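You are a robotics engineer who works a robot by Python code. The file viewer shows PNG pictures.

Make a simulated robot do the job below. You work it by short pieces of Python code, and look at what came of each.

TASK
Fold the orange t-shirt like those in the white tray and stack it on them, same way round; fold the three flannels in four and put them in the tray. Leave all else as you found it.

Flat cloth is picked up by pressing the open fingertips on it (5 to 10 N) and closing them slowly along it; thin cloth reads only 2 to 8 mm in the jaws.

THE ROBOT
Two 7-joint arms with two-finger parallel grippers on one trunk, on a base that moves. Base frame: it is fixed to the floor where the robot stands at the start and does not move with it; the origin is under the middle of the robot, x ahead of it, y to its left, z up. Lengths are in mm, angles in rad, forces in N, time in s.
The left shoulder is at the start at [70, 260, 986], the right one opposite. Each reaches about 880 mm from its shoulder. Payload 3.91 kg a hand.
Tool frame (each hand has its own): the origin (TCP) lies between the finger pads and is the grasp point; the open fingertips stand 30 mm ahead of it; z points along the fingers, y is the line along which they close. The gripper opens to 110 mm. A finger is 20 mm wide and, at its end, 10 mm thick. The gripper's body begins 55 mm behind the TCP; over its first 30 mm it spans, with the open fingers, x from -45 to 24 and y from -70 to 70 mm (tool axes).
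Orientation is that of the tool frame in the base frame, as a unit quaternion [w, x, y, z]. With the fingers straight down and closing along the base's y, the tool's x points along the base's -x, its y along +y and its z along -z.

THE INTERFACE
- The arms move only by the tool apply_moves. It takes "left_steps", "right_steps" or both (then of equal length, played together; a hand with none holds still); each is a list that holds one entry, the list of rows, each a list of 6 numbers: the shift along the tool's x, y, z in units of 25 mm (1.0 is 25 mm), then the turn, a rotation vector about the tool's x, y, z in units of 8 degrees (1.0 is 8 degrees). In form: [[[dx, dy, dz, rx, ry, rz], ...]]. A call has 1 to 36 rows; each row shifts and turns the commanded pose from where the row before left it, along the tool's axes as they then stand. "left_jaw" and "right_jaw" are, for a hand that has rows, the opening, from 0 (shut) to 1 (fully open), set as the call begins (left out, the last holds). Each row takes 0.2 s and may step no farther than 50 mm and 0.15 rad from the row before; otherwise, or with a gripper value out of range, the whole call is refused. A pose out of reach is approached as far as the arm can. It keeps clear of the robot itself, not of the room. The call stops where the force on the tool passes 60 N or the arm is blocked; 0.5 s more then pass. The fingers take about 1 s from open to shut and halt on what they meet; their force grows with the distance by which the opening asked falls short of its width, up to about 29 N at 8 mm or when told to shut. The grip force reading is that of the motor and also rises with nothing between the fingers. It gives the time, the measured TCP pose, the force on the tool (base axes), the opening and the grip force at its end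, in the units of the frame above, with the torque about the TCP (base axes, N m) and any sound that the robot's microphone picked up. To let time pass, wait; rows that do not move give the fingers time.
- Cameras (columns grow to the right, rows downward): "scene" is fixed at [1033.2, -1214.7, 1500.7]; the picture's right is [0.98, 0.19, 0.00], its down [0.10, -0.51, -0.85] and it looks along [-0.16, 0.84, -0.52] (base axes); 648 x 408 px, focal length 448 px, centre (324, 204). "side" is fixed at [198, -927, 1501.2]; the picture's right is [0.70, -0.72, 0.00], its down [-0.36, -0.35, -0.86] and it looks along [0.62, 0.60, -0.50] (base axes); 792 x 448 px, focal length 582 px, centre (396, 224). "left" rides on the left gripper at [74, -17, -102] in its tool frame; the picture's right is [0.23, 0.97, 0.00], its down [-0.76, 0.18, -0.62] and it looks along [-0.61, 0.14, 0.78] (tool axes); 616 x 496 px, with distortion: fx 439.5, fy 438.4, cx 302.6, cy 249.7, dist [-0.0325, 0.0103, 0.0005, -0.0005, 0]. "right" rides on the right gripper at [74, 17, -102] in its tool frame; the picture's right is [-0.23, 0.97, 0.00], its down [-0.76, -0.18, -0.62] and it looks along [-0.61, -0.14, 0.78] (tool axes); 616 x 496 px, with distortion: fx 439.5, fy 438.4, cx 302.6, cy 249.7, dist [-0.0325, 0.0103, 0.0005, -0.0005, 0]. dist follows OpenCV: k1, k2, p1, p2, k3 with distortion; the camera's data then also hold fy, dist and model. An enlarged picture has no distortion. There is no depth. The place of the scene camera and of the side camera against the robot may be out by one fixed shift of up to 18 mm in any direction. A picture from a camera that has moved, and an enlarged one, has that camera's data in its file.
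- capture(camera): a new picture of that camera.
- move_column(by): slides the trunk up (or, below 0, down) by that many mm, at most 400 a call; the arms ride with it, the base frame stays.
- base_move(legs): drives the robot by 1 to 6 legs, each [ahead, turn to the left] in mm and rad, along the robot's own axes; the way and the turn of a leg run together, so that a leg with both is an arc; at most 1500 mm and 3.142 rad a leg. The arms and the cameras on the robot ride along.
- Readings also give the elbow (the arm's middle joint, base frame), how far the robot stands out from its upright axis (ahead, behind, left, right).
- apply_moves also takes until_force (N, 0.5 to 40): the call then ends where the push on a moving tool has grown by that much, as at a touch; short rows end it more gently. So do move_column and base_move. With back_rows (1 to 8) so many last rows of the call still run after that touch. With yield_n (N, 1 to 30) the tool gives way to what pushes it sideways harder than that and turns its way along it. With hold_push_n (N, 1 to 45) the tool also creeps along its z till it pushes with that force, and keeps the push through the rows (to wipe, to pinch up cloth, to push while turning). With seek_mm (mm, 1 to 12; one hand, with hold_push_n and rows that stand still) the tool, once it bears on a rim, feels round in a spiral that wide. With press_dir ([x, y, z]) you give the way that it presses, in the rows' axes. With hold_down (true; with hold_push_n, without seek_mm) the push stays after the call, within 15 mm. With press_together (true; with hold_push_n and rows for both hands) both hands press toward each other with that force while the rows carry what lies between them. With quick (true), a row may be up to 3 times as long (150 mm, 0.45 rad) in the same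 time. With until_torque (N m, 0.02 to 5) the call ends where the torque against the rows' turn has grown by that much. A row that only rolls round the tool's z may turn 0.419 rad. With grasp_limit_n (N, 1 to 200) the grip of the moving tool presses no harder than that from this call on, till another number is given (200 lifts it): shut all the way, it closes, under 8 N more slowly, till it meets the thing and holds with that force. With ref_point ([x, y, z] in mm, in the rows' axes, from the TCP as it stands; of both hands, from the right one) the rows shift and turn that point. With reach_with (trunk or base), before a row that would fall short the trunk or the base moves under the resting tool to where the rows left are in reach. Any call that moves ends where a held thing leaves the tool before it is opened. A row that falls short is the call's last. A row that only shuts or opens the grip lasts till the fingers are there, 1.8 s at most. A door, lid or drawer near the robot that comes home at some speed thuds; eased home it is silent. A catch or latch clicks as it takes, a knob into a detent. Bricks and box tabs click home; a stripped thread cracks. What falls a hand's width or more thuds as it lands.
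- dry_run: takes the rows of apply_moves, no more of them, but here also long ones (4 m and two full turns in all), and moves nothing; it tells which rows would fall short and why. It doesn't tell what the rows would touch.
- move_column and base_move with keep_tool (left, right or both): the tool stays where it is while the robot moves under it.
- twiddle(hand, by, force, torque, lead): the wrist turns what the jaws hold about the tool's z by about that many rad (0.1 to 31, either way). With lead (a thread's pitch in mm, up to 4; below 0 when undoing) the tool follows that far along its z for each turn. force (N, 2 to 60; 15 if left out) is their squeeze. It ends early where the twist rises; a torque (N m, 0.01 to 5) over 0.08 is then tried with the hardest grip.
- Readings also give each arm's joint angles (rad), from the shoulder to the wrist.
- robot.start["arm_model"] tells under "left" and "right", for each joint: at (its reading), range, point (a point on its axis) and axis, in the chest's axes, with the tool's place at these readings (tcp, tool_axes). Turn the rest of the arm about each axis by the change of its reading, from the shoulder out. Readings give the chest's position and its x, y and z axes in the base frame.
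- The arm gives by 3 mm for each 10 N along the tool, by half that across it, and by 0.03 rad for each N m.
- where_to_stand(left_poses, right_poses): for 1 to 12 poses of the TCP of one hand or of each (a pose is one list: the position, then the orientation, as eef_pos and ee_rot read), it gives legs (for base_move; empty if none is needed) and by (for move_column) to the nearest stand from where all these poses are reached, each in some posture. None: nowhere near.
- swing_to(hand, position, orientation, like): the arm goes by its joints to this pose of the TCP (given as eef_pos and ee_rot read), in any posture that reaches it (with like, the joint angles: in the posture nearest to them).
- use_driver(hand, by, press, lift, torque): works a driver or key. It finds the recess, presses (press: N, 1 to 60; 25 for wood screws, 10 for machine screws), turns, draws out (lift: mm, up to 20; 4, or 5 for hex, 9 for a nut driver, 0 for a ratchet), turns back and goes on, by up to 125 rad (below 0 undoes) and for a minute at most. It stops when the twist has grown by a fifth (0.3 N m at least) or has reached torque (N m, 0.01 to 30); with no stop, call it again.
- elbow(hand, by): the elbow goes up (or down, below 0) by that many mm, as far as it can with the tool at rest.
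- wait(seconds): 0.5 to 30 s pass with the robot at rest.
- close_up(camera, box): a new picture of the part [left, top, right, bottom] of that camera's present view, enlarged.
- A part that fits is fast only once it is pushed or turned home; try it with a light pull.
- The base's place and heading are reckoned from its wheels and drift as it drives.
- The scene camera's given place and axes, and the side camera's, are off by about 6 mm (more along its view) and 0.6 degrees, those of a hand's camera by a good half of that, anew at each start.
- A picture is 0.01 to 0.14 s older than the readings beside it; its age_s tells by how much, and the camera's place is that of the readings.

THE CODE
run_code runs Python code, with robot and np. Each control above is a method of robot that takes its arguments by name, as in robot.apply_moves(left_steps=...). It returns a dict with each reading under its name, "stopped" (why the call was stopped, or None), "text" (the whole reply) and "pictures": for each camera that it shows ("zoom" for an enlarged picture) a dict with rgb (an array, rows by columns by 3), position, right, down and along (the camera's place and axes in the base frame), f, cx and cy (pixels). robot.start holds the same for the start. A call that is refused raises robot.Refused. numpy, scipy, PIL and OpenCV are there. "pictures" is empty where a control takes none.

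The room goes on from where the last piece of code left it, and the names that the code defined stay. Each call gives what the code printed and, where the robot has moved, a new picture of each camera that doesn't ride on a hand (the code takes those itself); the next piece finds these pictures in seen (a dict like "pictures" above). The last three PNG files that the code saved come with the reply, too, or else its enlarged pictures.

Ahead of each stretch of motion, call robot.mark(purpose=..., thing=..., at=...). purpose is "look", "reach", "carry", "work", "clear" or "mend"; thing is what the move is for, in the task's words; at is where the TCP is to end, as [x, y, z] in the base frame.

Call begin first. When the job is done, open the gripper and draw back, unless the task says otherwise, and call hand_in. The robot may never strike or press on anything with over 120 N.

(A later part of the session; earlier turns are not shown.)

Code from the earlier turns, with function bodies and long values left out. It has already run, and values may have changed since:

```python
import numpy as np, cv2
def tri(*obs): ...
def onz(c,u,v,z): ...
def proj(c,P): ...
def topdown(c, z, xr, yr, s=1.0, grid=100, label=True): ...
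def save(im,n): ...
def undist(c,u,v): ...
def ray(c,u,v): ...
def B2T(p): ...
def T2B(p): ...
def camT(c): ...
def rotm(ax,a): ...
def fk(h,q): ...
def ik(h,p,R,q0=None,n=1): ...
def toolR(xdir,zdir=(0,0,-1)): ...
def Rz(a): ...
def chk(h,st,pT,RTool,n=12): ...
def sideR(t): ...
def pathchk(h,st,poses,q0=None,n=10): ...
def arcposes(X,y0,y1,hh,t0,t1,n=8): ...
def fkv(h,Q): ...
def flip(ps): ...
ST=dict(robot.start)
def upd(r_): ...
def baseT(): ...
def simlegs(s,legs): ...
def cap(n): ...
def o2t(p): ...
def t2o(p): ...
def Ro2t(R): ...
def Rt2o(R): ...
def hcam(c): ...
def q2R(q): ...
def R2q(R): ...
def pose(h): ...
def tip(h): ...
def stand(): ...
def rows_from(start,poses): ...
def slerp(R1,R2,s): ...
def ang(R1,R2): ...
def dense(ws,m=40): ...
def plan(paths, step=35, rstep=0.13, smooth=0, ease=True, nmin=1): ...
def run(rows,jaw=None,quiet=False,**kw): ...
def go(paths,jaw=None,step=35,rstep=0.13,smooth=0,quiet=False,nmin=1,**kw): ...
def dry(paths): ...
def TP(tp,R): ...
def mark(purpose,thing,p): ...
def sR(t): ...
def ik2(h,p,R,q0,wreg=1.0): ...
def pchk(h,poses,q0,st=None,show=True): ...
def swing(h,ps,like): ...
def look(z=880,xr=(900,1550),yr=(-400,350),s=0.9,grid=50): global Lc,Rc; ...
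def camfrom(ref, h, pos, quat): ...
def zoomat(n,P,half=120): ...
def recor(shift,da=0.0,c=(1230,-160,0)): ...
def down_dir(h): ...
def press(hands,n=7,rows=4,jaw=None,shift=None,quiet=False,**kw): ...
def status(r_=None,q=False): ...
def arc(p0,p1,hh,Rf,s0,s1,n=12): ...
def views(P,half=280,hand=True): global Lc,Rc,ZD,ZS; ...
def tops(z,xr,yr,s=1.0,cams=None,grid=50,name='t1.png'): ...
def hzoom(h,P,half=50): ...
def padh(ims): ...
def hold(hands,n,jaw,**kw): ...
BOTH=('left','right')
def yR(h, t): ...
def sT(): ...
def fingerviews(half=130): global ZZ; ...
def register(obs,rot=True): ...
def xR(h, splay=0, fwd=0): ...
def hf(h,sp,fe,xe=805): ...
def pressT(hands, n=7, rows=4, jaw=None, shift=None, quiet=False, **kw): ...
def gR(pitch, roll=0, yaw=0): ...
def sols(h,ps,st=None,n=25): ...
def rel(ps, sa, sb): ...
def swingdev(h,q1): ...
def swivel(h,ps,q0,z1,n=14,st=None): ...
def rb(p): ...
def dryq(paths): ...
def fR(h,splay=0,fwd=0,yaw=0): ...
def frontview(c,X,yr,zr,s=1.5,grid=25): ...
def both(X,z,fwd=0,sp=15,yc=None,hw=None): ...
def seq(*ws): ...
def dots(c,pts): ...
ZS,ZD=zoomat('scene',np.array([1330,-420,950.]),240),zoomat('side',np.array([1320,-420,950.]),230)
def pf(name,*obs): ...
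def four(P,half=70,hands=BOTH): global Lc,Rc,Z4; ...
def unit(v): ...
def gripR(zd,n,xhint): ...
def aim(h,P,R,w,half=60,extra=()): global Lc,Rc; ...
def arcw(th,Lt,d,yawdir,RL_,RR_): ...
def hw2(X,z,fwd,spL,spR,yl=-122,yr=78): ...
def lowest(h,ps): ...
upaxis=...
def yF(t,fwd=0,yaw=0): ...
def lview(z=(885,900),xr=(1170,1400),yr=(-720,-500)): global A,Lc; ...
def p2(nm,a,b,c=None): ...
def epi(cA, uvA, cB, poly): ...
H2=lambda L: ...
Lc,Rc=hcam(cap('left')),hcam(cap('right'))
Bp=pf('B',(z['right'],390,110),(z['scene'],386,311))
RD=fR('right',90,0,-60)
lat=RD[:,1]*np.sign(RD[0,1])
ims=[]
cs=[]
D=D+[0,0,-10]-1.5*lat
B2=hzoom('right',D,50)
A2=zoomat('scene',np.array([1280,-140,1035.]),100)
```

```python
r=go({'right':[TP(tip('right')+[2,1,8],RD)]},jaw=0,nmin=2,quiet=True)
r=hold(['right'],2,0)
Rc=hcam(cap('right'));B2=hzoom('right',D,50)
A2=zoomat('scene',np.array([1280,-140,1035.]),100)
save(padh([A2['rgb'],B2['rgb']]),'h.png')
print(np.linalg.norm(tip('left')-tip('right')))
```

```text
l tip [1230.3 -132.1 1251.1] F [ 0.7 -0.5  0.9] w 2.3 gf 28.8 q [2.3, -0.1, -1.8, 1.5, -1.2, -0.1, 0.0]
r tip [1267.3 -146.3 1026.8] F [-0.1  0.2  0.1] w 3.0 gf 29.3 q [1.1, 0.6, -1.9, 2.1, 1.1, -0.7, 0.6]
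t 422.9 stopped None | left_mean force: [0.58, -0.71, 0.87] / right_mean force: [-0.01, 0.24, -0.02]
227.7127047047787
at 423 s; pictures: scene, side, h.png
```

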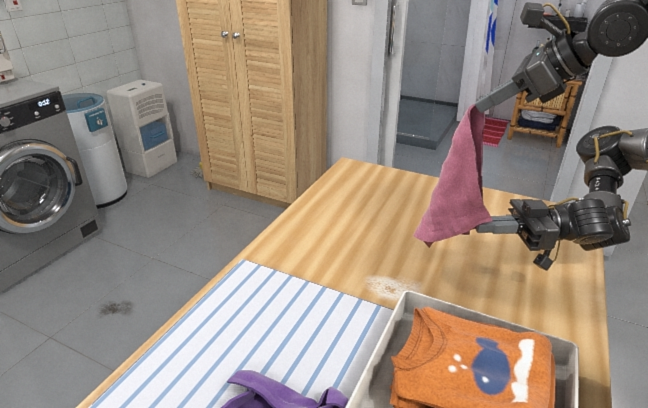

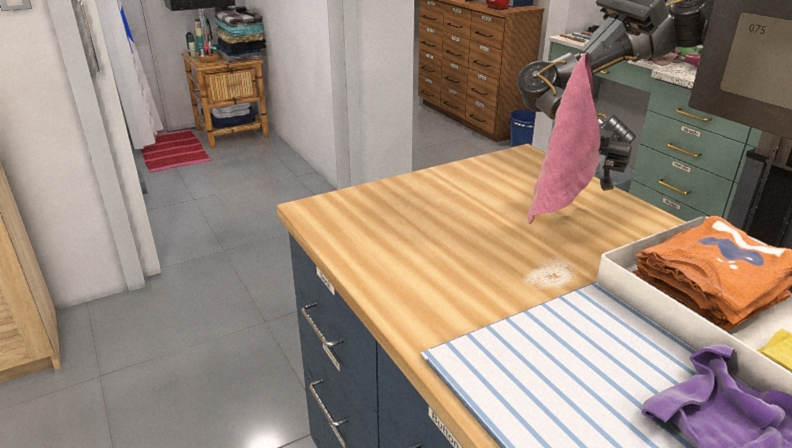

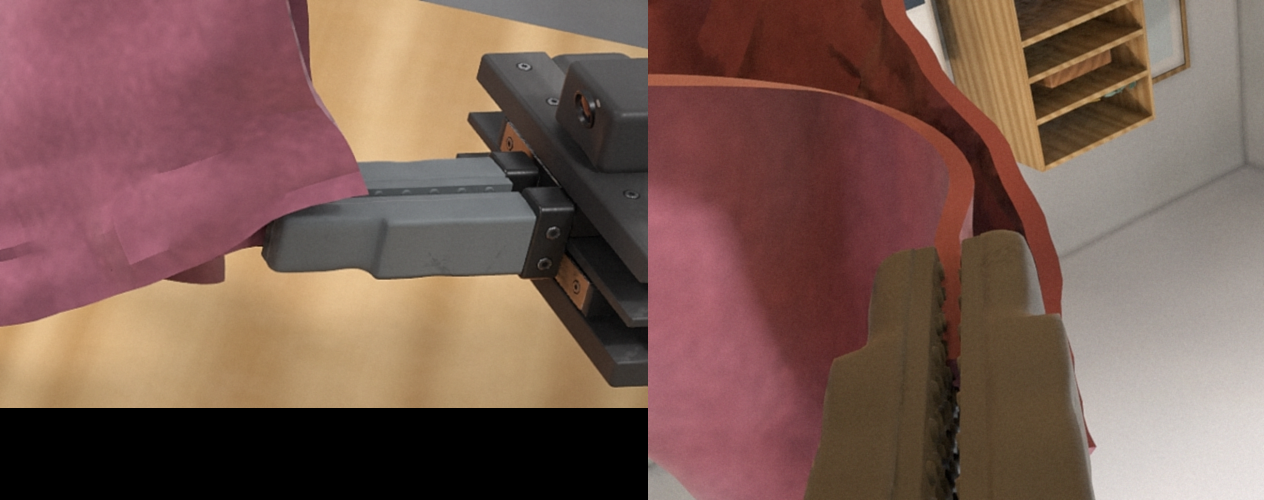

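```python
R0L=pose('left')[1];RfL=fR('left',18,0)
ws=[arcw(35,[1250,-145,1235],220,25,slerp(R0L,RfL,0.3),fR('right',68,0,-38)),
    arcw(63,[1295,-145,1205],220,8,slerp(R0L,RfL,0.68),fR('right',38,0,-15)),
    arcw(90,[1335,-138,1160],226,0,RfL,fR('right',10,0,0))]
ok,t=dryq(seq(*ws));print(t)
for h in BOTH: pchk(h,[w[h] for w in ws],ST[h+'_joint angles'])
if ok:
    mark('work','pink flannel',ws[-1]['right'][0])
    r=go(seq(*ws),step=25,rstep=0.11,smooth=6)
views(np.array([1330,-20,1040.]),300)
```

```text
every row is in reach
left [1266 -145 1260] 0.0 [ 2.45 -0.22 -2.06  1.35 -1.07  0.42  0.51] elbow [1538 -355 1500]
left [1301 -148 1234] 0.0 [ 2.39 -0.16 -2.04  1.3  -1.04  0.73  1.07] elbow [1518 -375 1488]
left [1335 -147 1189] 0.0 [ 2.18  0.03 -1.83  1.47 -1.02  0.65  1.64] elbow [1466 -446 1439]
right [1320   -9 1066] 0.0 [ 1.71  1.1  -2.04  2.22 -0.04 -0.22  1.49] elbow [1580  382 1241]
right [1327   67 1129] 0.0 [ 2.2   0.99 -2.12  1.93 -0.76  0.51  1.42] elbow [1581  358 1351]
right [1335   93 1190] 0.0 [ 2.44  0.64 -2.26  1.75 -1.17  0.73  1.06] elbow [1557  263 1459]
l tip [1335.3 -138.1 1160.1] F [-0.1 -0.3 -0.3] w 2.3 gf 28.9 q [2.1, 0.0, -1.7, 1.4, -1.2, 0.6, 1.6]
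r tip [1335.    88.2 1160. ] F [-0.5 -0.1 -0.3] w 2.6 gf 28.8 q [2.4, 0.6, -2.2, 1.7, -1.2, 0.7, 1.1]
t 427.7 stopped None
at 428 s; pictures: scene, side, z.png, h.png
```

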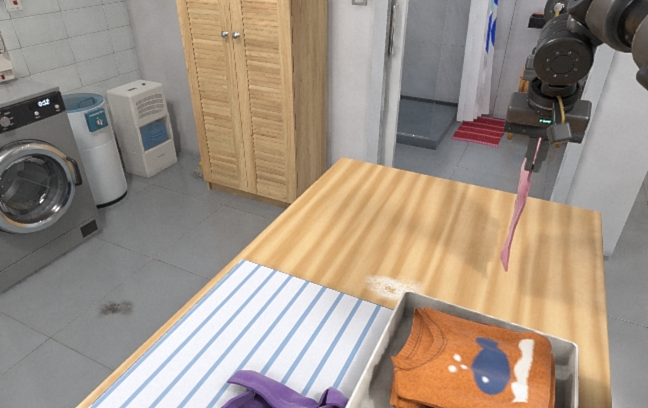

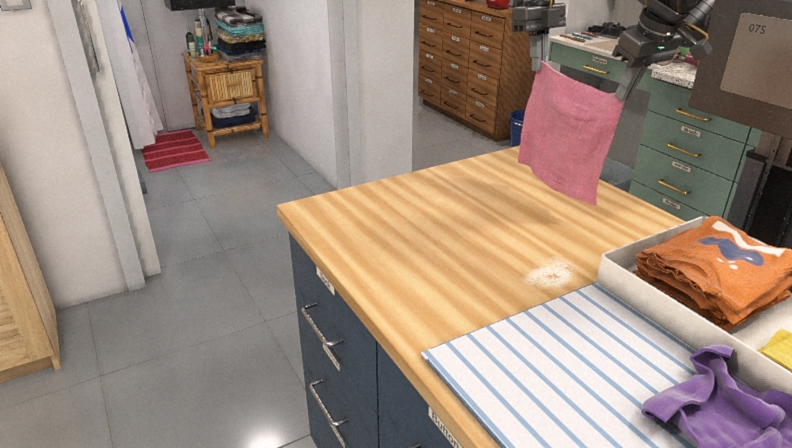

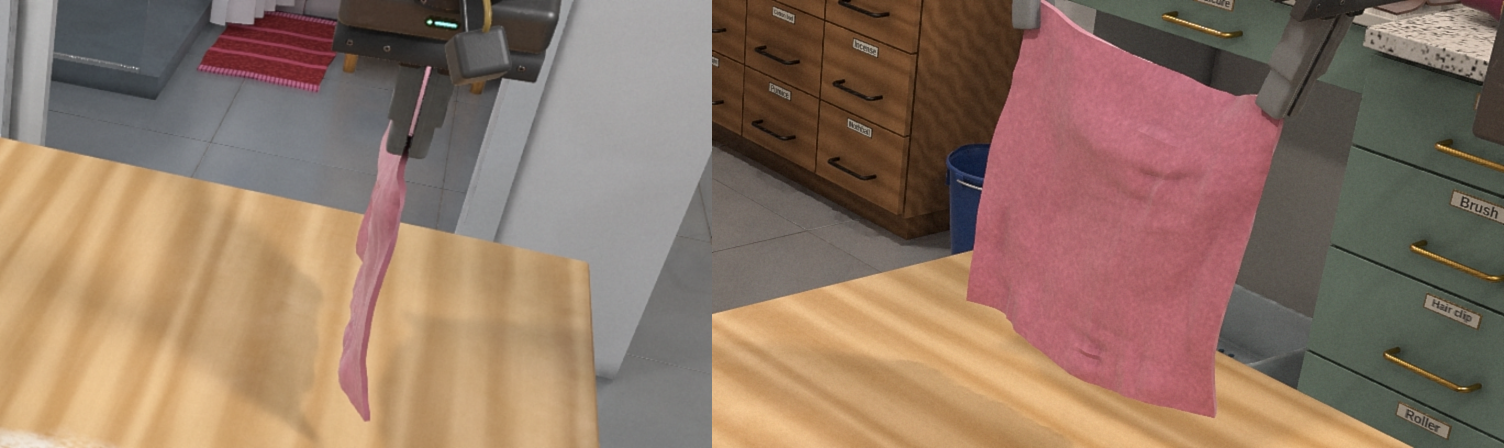

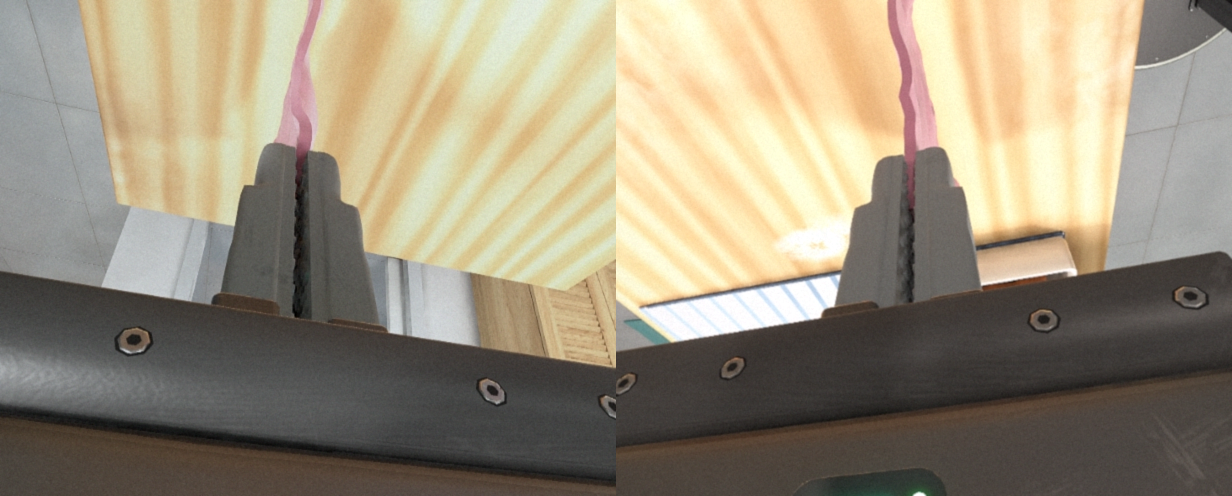

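```python
k=648/712
BLp=pf('BL',(ZS,368*k,420*k),(ZD,1215-712,416));o,d=ray(ZD,967-712,300);print('BR',(o+d*(1335-o[0])/d[0]).round(0))
FLIP=np.eye(3)
def hw3(X,z,fwd,spL,spR,yl,yr,dzl=0):
    return {'left':TP([X,yl,z+dzl],fR('left',spL,fwd)@FLIP),'right':TP([X,yr,z],fR('right',spR,fwd))}
yl,yr=-136,92;zc=1160-(BLp[2]-880)+0;print('contact at tip z',zc)
ws=[hw3(1350,zc+14,0,18,10,yl,yr),hw3(1314,zc-20,-4,20,10,yl,yr),hw3(1266,zc-60,-8,22,11,yl,yr),hw3(1218,zc-92,-6,22,11,yl,yr),
    hw3(1233,zc-110,8,20,10,yl,yr),hw3(1272,zc-137,24,17,10,yl,yr),hw3(1296,938,32,15,9,yl,yr)]
ok,t=dryq(seq(*ws));print(t)
if ok: r=go(seq(*ws),step=19,rstep=0.1,smooth=6)
views(np.array([1280,-30,910.]),220)
```

```text
BL [1356. -122.  926.] [3.1, 3.1]
BR [1335.  122.  924.]
contact at tip z 1113.6980167987304
every row is in reach
l tip [1294.2 -135.8  938.5] F [ 1.3 -0.5  0.3] w 2.3 gf 28.9 q [1.8, -0.0, -2.0, 1.8, -1.0, -0.5, 1.7]
r tip [1296.2   92.3  937.5] F [ 0.1  0.2 -0.1] w 2.6 gf 28.9 q [1.9, 0.9, -2.2, 2.1, -0.8, -0.5, 1.0]
t 434.4 stopped None
at 435 s; pictures: scene, side, z.png, h.png
```

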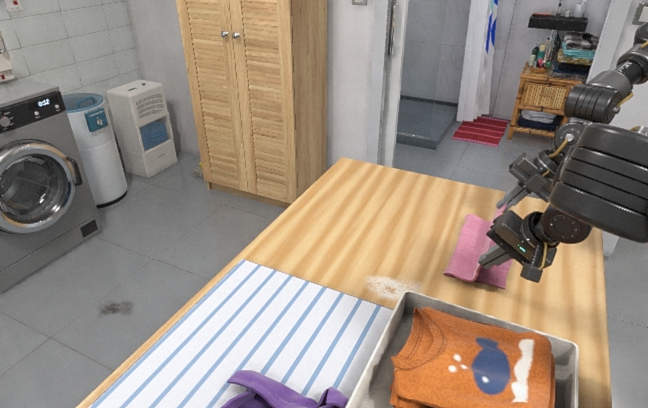

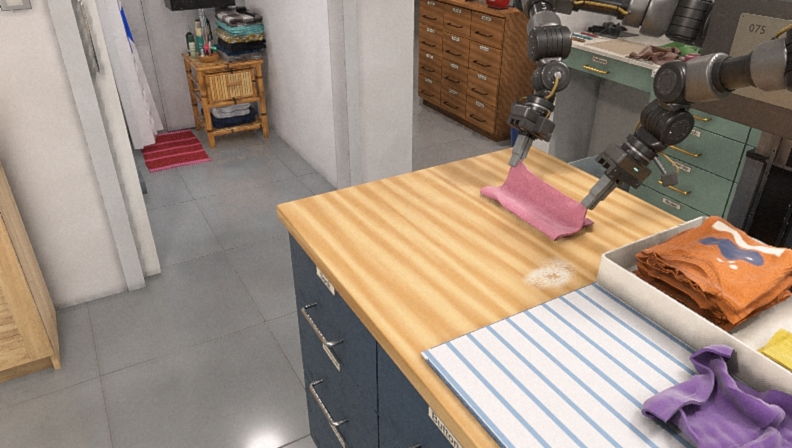

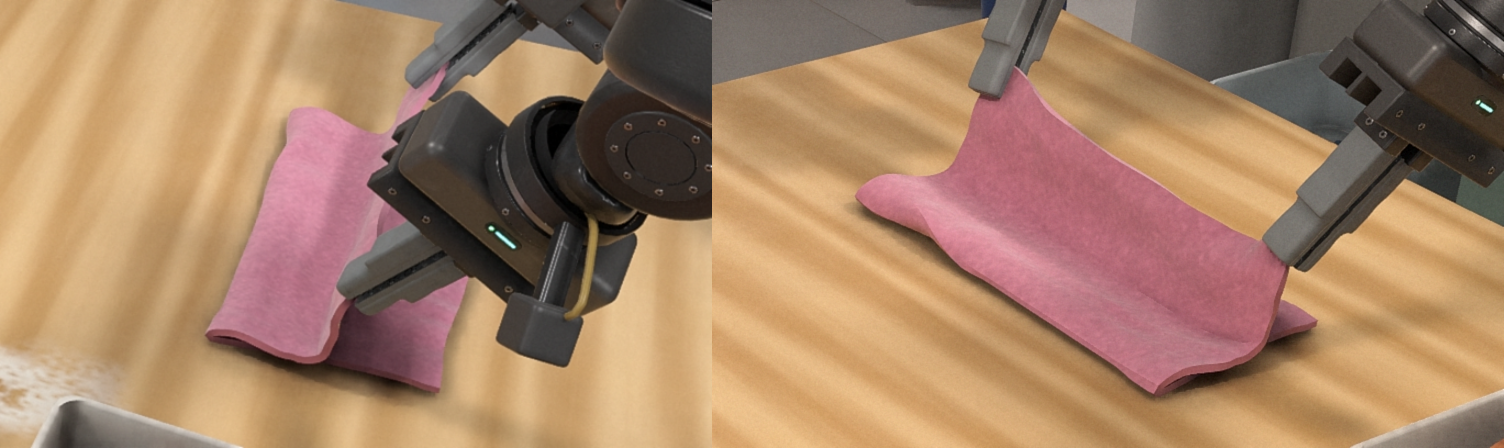

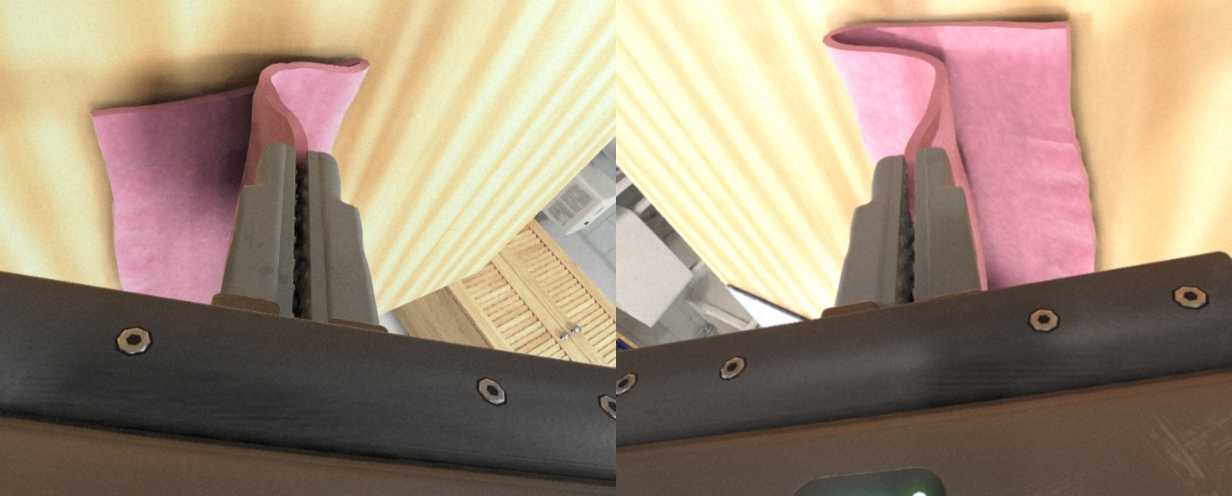

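```python
cl,cr=onz(Lc,92,111,880),onz(Rc,1069-616,23,880);print('L',cl.round(0),'R',cr.round(0))
print('fixed L',tri((ZS,440*k,390*k),(ZD,1317-712,321)))
print('fold L',tri((Lc,368,65),(ZD,1157-712,388)),'fold R',tri((Rc,824-616,40),(ZD,856-712,197)))
```

```text
L [1349. -131.  880.] R [1330.  120.  880.]
fixed L (array([1343.56525298, -125.14229837,  881.68583389]), [2.7, 2.7])
fold L (array([1223.95174364, -134.18611503,  878.12852106]), [1.0, 1.0]) fold R (array([1219.49486767,  112.18014472,  880.47967437]), [2.1, 2.1])
at 435 s; pictures: none, as the robot has not moved
```

```python
def hw4(XL,zL,XR,zR,fwd,spL,spR,yl,yr):
    return {'left':TP([XL,yl,zL],fR('left',spL,fwd)@FLIP),'right':TP([XR,yr,zR],fR('right',spR,fwd))}
ws=[hw4(1272,972,1245,980,15,17,10,-130,97),hw4(1245,985,1196,978,0,18,11,-125,98),hw4(1250,978,1212,968,8,17,10,-124,101),hw4(1295,952,1265,950,26,15,9,-123,103),hw4(1318,925,1292,925,35,13,9,-122,105)]
ok,t=dryq(seq(*ws));print(t)
if ok: r=go(seq(*ws),step=19,rstep=0.11,smooth=4)
views(np.array([1280,-10,910.]),220)
```

```text
every row is in reach
l tip [1318.8 -122.3  924.8] F [ 1.  -0.9  0.8] w 2.3 gf 28.7 q [1.7, -0.1, -2.0, 1.8, -1.1, -0.6, 1.8]
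r tip [1291.3  104.7  924.8] F [-0.3  0.   0.1] w 2.6 gf 29.3 q [1.8, 1.0, -2.1, 2.1, -0.7, -0.5, 0.9]
t 438.0 stopped None
at 438 s; pictures: scene, side, z.png, h.png
```

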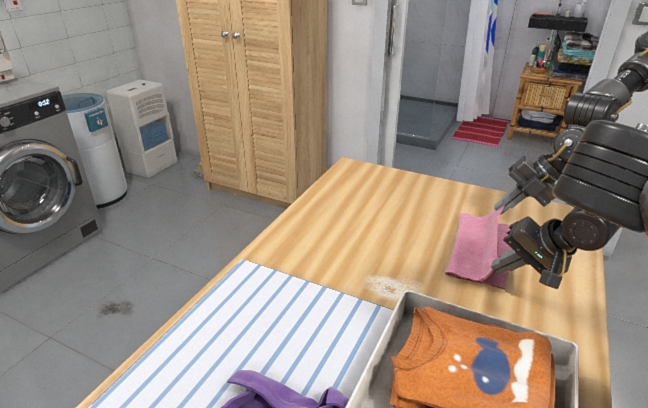

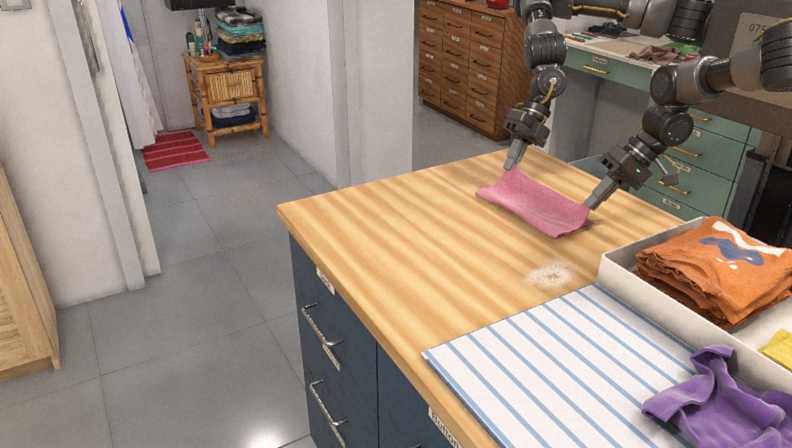

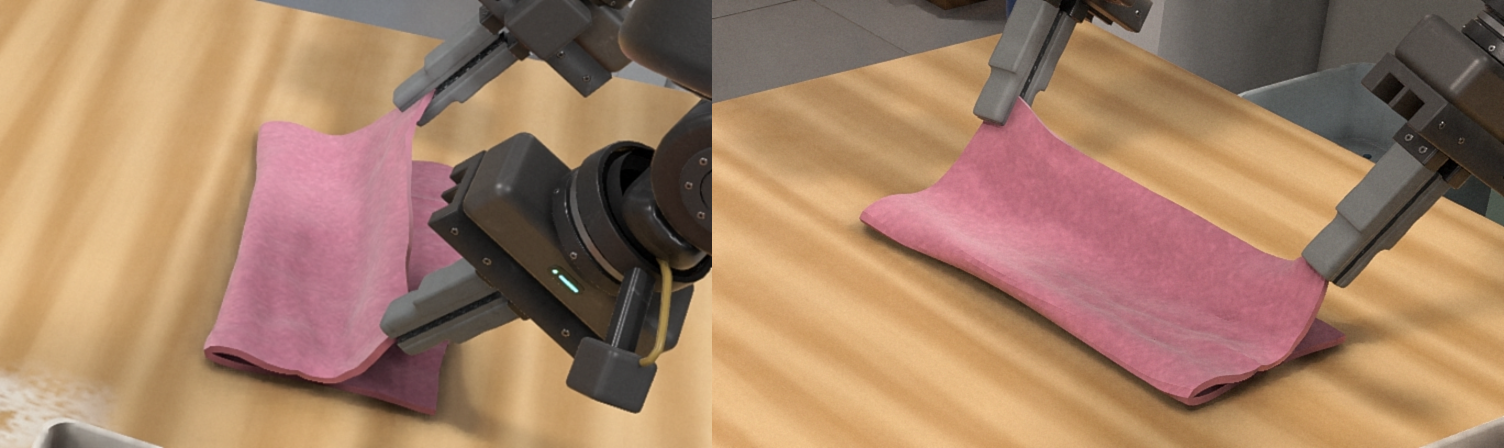

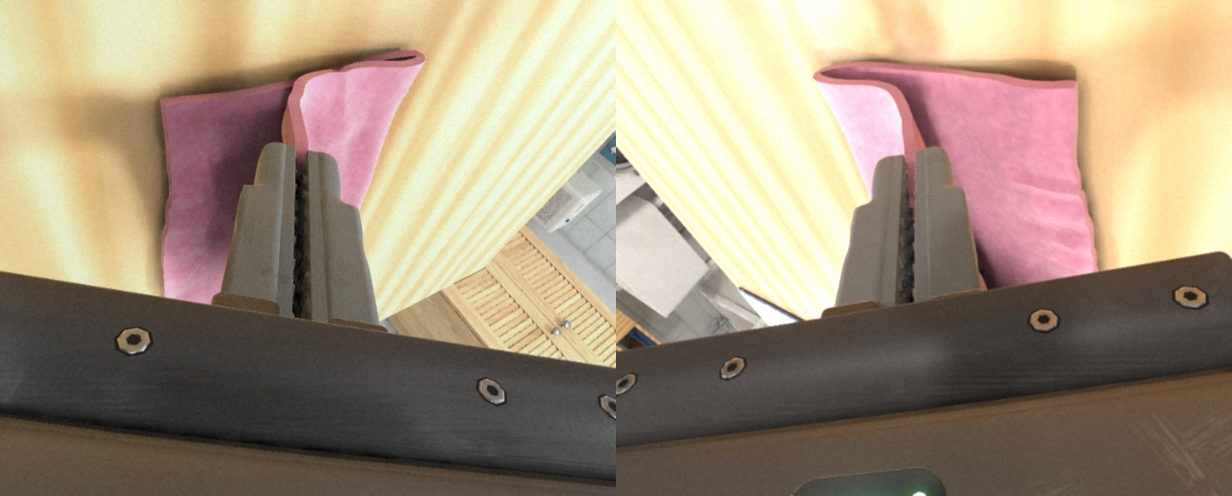

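```python
cl,cr=onz(Lc,160,99,880),onz(Rc,1077-616,83,880);print('L',cl.round(0),'R',cr.round(0))
print('fold L',tri((Lc,424,57),(ZD,1188-712,398)),'fold R',tri((Rc,814-616,75),(ZD,861-712,218)))
RL,RR=fR('left',11,41),fR('right',8,42)
pl=np.array([cl[0]-11,cl[1]+11,892]);pr=np.array([cr[0]-21,cr[1]-10,892])
sepv=np.linalg.norm(pr-pl);print(pl.round(0),pr.round(0),sepv)
if sepv>231: m=(pl+pr)/2;pl=m+(pl-m)*231/sepv;pr=m+(pr-m)*231/sepv
w1={'left':TP(pl+[-6,0,14],fR('left',12,38)),'right':TP(pr+[-6,0,14],fR('right',8,39))}
w2={'left':TP(pl,RL),'right':TP(pr,RR)}
for h in BOTH: print(h,lowest(h,w2[h]))
ok,t=dryq(seq(w1,w2));print(t)
def letgo1(RL,RR,thing):
    w3={h:TP(tip(h)+7*upaxis(R_),R_) for h,R_ in(('left',RL),('right',RR))}
    mark('clear',thing,TP([1365,110,975],RR)[0])
    go(seq(w3),jaw=18,nmin=2,quiet=True)
    w4={'left':TP(tip('left')+[26,-6,8],RL),'right':TP(tip('right')+[36,4,8],RR)}
    w5={'left':TP([1365,-165,975],slerp(RL,yF(35),0.15)),'right':TP([1355,85,975],slerp(RR,yF(10),0.2))}
    ok,t=dryq(seq(w4,w5));print(t)
    if ok: go(seq(w4,w5),step=22,smooth=3)
if ok:
    r=go(seq(w1,w2),step=10,rstep=0.08,smooth=3)
    letgo1(RL,RR,'pink flannel')
views(np.array([1280,-10,900.]),220)
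save(np.hstack([topdown(c_,884,(1170,1390),(-180,150),2.2,grid=20) for c_ in (ZS,ZD)]),'t1.png')
```

```text
L [1351. -131.  880.] R [1329.  121.  880.]
fold L (array([1225.47559074, -134.5862144 ,  881.5040216 ]), [0.7, 0.7]) fold R (array([1205.12487521,  111.97750177,  880.07455512]), [2.6, 2.6])
[1340. -120.  892.] [1308.  111.  892.] 232.89472187879704
left (array([1445., -159.,  906.]), np.float64(-237.0))
right (array([1415.,  145.,  905.]), np.float64(77.0))
every row is in reach
l tip [1340. -119.  892.] F [ 0.8 -0.1  0.8] w 2.3 gf 28.7 q [1.7, -0.3, -2.1, 1.8, -1.2, -0.7, 2.0]
r tip [1308.5  109.5  892.1] F [ 0.1 -0.2 -0.2] w 2.6 gf 29.6 q [1.6, 1.0, -2.2, 2.2, -0.4, -0.8, 0.7]
t 439.7 stopped None
every row is in reach
l tip [1365.2 -165.2  975.7] F [ 1.3 -0.7  0.4] w 18.2 gf 0.0 q [1.9, -0.1, -2.0, 2.2, -1.2, -0.7, 1.9]
r tip [1355.7   85.2  975.7] F [0.1 0.1 0. ] w 17.8 gf 0.1 q [2.0, 1.0, -2.1, 2.4, -0.9, -0.5, 0.9]
t 442.3 stopped None
at 442 s; pictures: scene, side, z.png, h.png, t1.png
```

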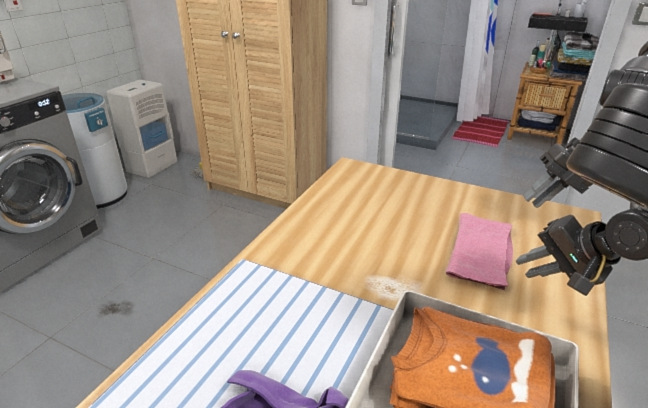

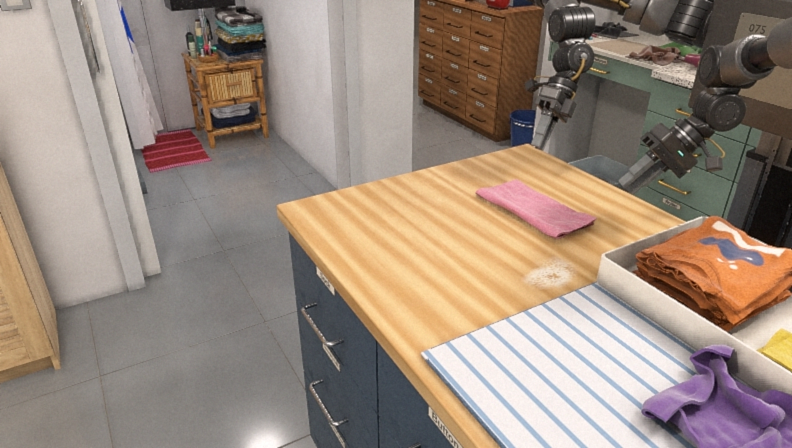

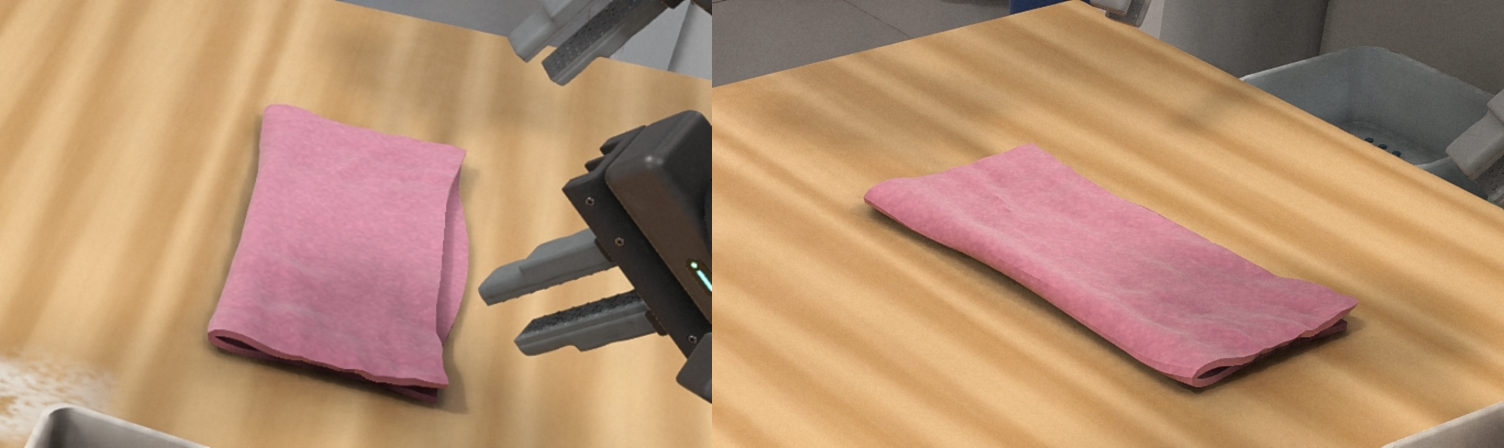

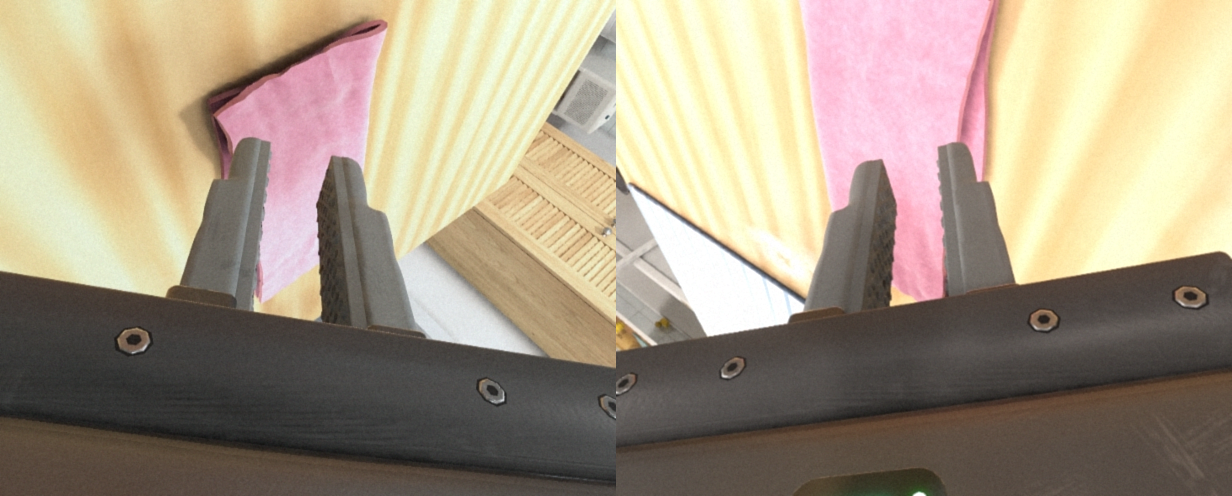

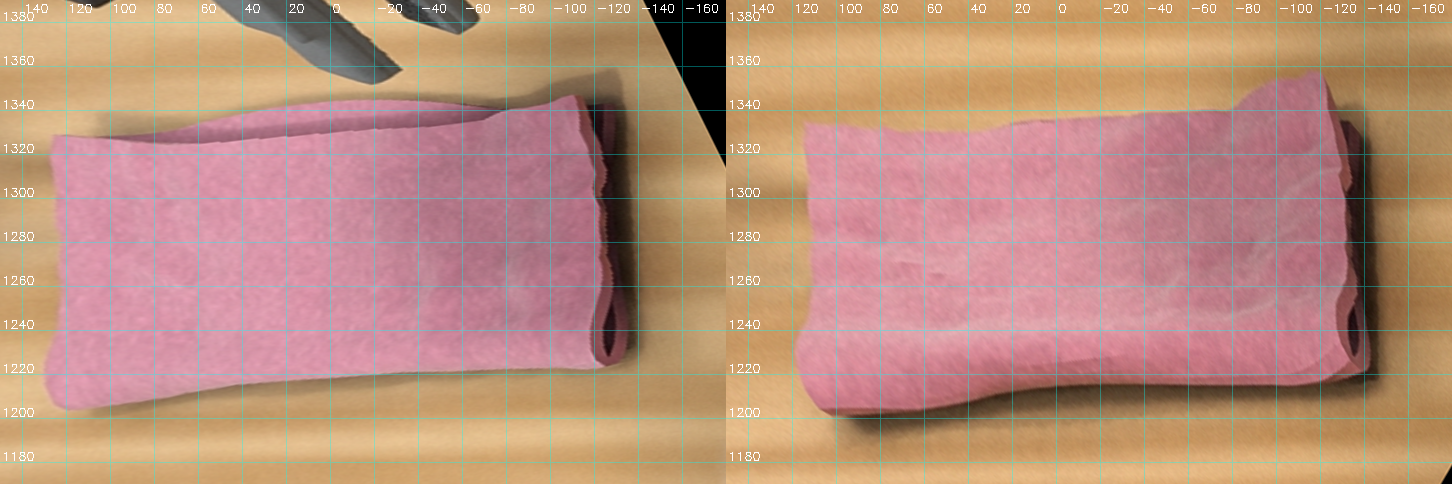

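```python
ya=4.6;ax=Rz(np.radians(ya))@np.array([0,1,0.]);E1=np.array([1290,-133,0.])
RP=yF(12,0,ya)
Rw=[TP([1320,-30,985],slerp(pose('right')[1],RP,0.55)),TP(E1+8*ax+[0,0,905],RP)]
Lw=[TP([1345,-230,1058],slerp(pose('left')[1],yF(35),0.45)),TP([1300,-330,1075],yF(35))]
ok,t=dryq({'left':Lw,'right':Rw});print(t)
if ok:
    mark('reach','pink flannel end',TP(E1+10*ax+[0,0,881],RP)[0])
    r=go({'left':Lw,'right':Rw},jaw={'right':32,'left':40},step=35,smooth=6)
c,im=aim('right',E1+10*ax+[0,0,880],RP,32,70)
save(padh([im,topdown(Rc,882,(1200,1360),(-180,-60),3.1,grid=20)]),'h.png')
```

```text
every row is in reach
l tip [1300.2 -331.8 1075. ] F [0.8 0.  0.1] w 40.3 gf 0.1 q [2.0, 0.7, -1.9, 1.8, -0.8, 0.5, -0.3]
r tip [1290.1 -125.6  904.3] F [-0.   0.1  0.2] w 31.7 gf 0.0 q [1.8, -0.1, -2.2, 1.4, -1.1, 0.4, -0.2]
t 445.5 stopped None
at 445 s; pictures: scene, side, h.png
```

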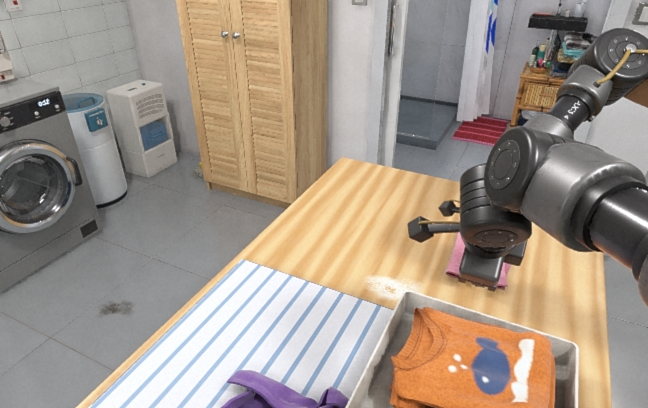

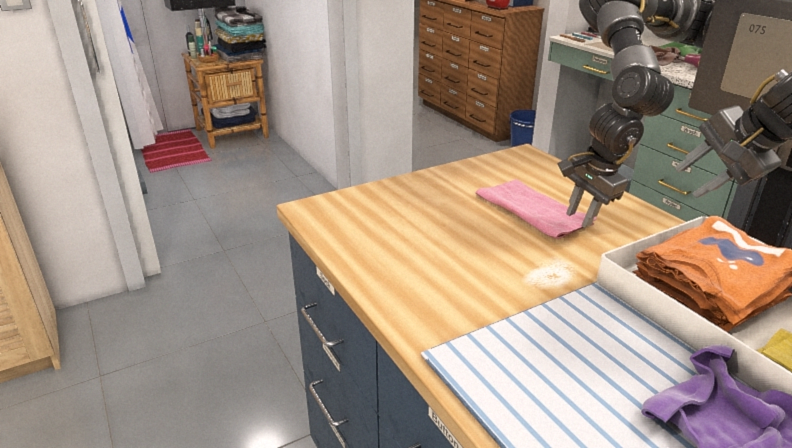

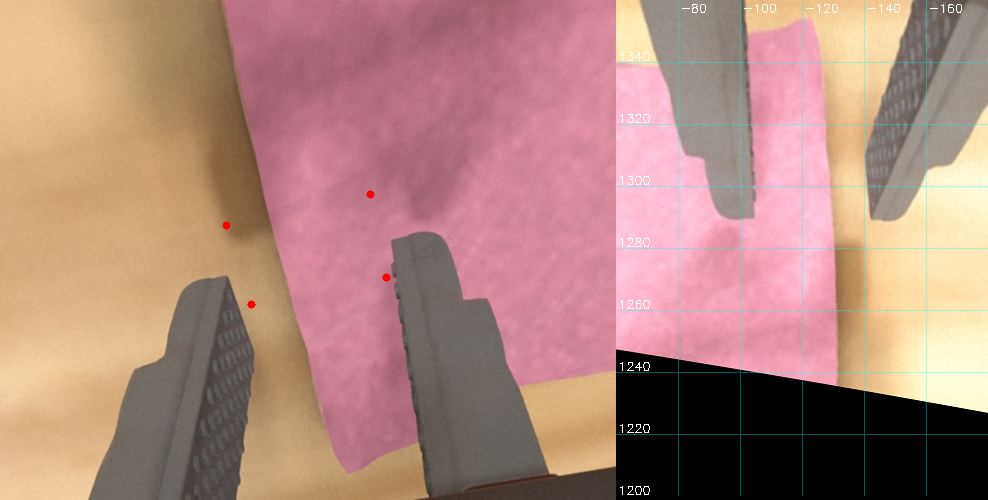

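```python
P0=np.array([1290,-118.5,0.])
r=go({'right':[TP(P0+[0,0,882],RP)]},step=12,quiet=True)
r=press(['right'],7,rows=4,quiet=True)
r=press(['right'],7,rows=3,jaw=19,shift={'right':6.5*ax},quiet=True)
r=press(['right'],7,rows=4,jaw=0,shift={'right':6*ax})
P1=tip('right')*[1,1,0]
mark('work','pink flannel second fold',TP([1270,100,898],yF(-42,0,ya))[0])
r=go({'right':[TP(P1+5*ax+[0,0,905],yF(10,0,ya)),TP(P1+23*ax+[0,0,933],yF(4,0,ya))]},step=14,smooth=3)
four(tip('right')+[0,0,-20],80,hands=['right','left'])
```

```text
l tip [1301.1 -331.4 1074.7] F [ 1.1 -0.2  0. ] w 40.3 gf 0.1 q [2.0, 0.7, -1.9, 1.8, -0.8, 0.5, -0.3]
r tip [1289.5 -107.6  879.7] F [-0.6 -1.7  8.3] w 4.3 gf 28.5 q [1.8, -0.1, -2.2, 1.4, -1.1, 0.3, -0.2]
t 449.5 stopped None
l tip [1300.1 -331.  1074.4] F [ 1.1 -0.4  0.2] w 40.3 gf 0.0 q [2.0, 0.7, -1.9, 1.8, -0.8, 0.5, -0.3]
r tip [1287.6  -82.7  929.3] F [-0.2  0.4 -0.2] w 3.3 gf 29.2 q [1.9, 0.1, -2.2, 1.5, -1.1, 0.3, -0.3]
t 451.1 stopped None
{'scene': (408, 648), 'side': (448, 792), 'right': (500, 616), 'left': (500, 616)}
at 451 s; pictures: scene, side, z.png, h.png
```

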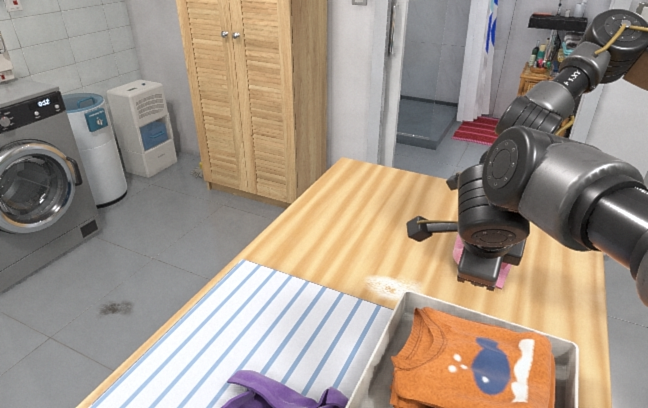

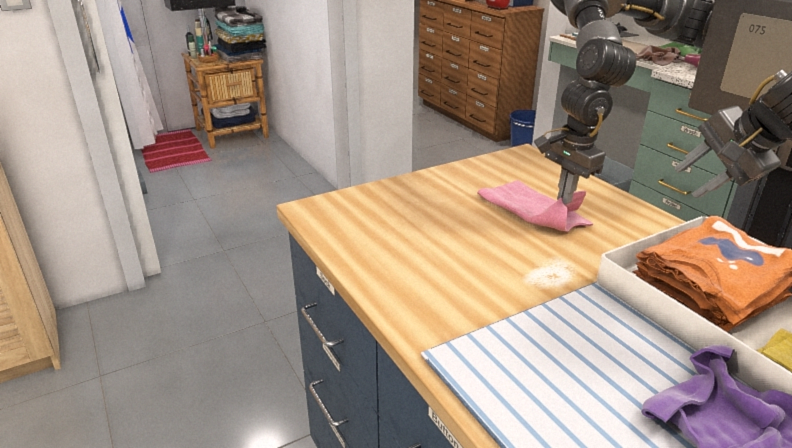

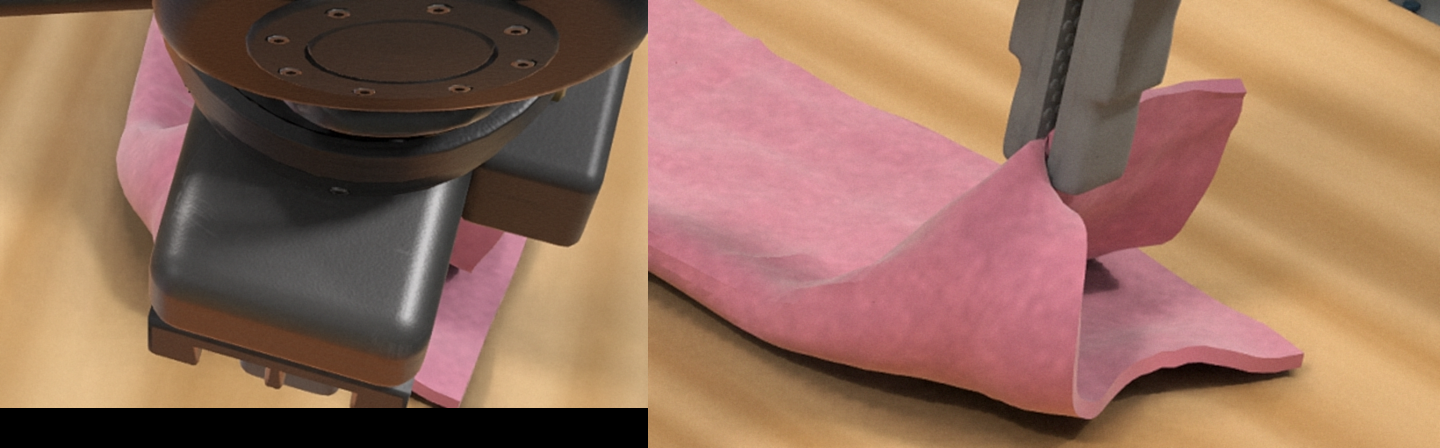

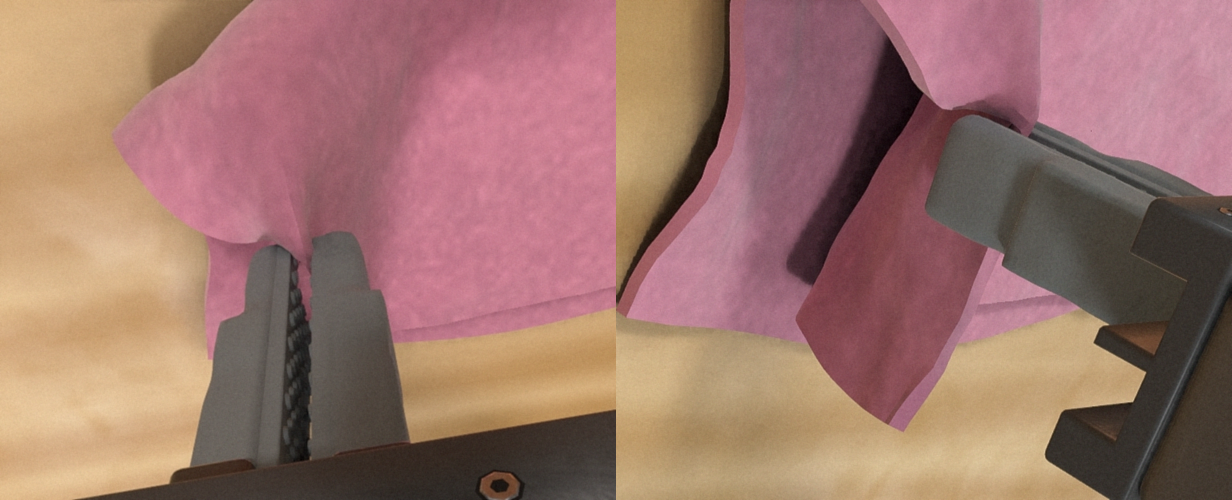

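```python
mark('mend','pink flannel end',TP(P0+[0,0,881],RP)[0])
RP=yF(8,0,ya)
r=go({'right':[TP(P1+5*ax+[0,0,908],yF(9,0,ya)),TP(P1-1*ax+[0,0,893],RP)]},step=12,smooth=2,quiet=True)
r=go({'right':[TP(P1-17*ax+[0,0,896],RP)]},jaw=38,nmin=4)
four(tip('right')+[0,0,-10],60,hands=['right','left'])
```

```text
l tip [1300.2 -331.1 1074.3] F [ 1.1 -0.2  0.1] w 40.3 gf 0.1 q [2.0, 0.7, -1.9, 1.8, -0.8, 0.5, -0.3]
r tip [1291.  -125.1  896.2] F [-0.2  0.3  0. ] w 38.3 gf 0.0 q [1.8, -0.0, -2.2, 1.4, -1.1, 0.3, -0.2]
t 453.7 stopped None
{'scene': (408, 648), 'side': (448, 792), 'right': (500, 616), 'left': (500, 616)}
at 454 s; pictures: scene, side, z.png, h.png
```

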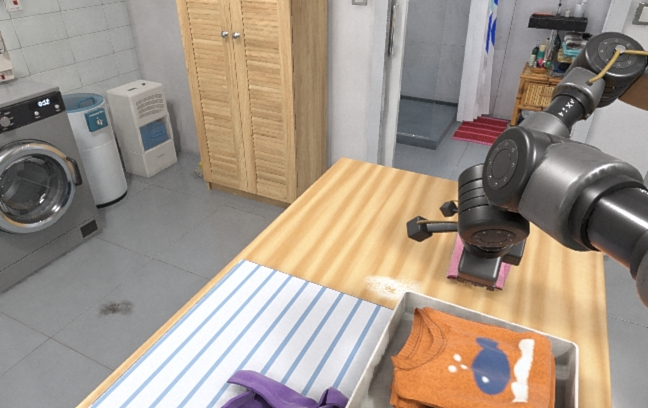

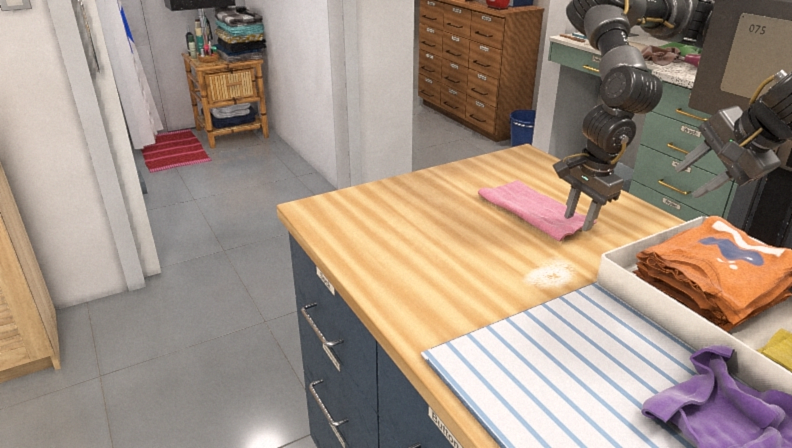

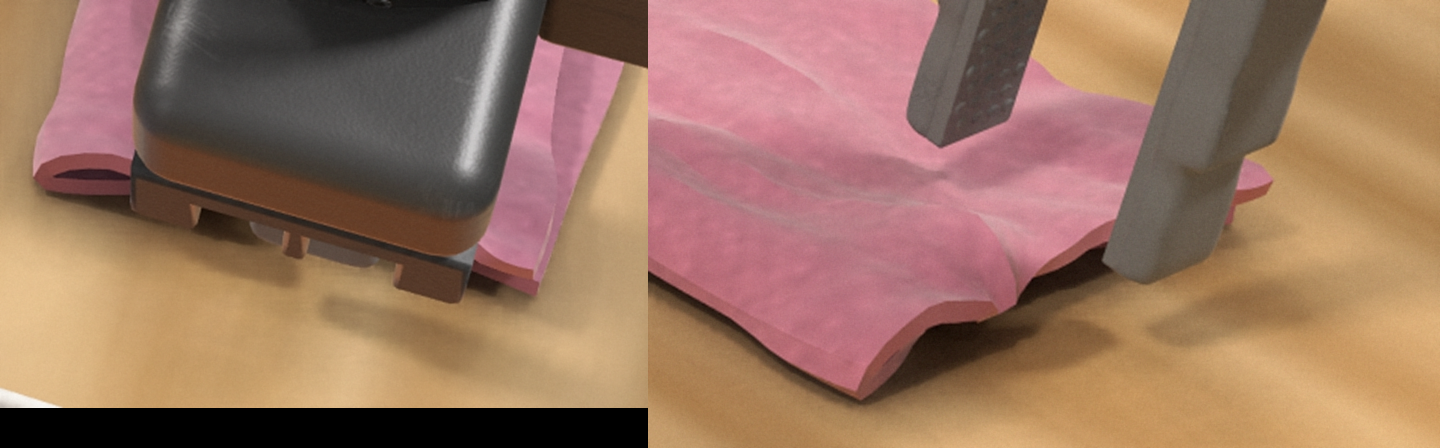

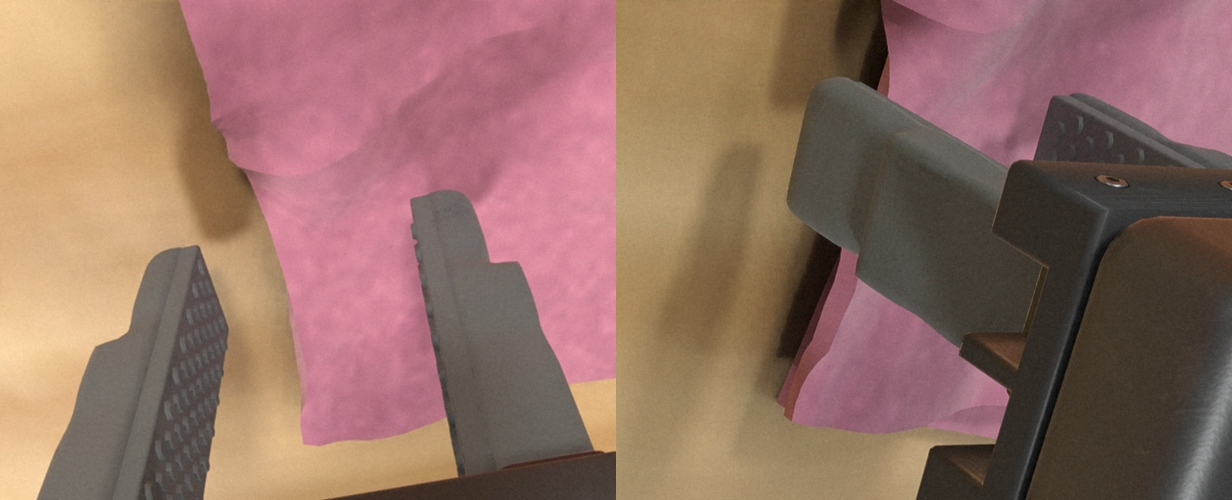

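```python
print(onz(Z4['right'],275,240,886).round(0),onz(Z4['right'],290,310,884).round(0))
ye=onz(Z4['right'],275,240,886)[1]
P0=np.array([1295,ye-4+18.8,0.]);print(P0)
r=go({'right':[TP(P0+[0,0,892],RP),TP(P0+[0,0,879],RP)]},step=8)
four(tip('right')+[0,-5,5],50,hands=['right','left'])
```

```text
[1287. -131.  886.] [1304. -131.  884.]
[1295.        -116.2448318    0.       ]
l tip [1300.1 -331.3 1074.3] F [ 0.7 -0.2  0.3] w 40.3 gf 0.1 q [2.0, 0.7, -1.9, 1.8, -0.8, 0.5, -0.3]
r tip [1295.5 -115.9  878.9] F [0.4 0.3 1.5] w 38.3 gf 0.3 q [1.8, -0.0, -2.2, 1.4, -1.1, 0.3, -0.2]
t 454.7 stopped None
{'scene': (408, 648), 'side': (448, 792), 'right': (500, 616), 'left': (500, 616)}
at 455 s; pictures: scene, side, z.png, h.png
```

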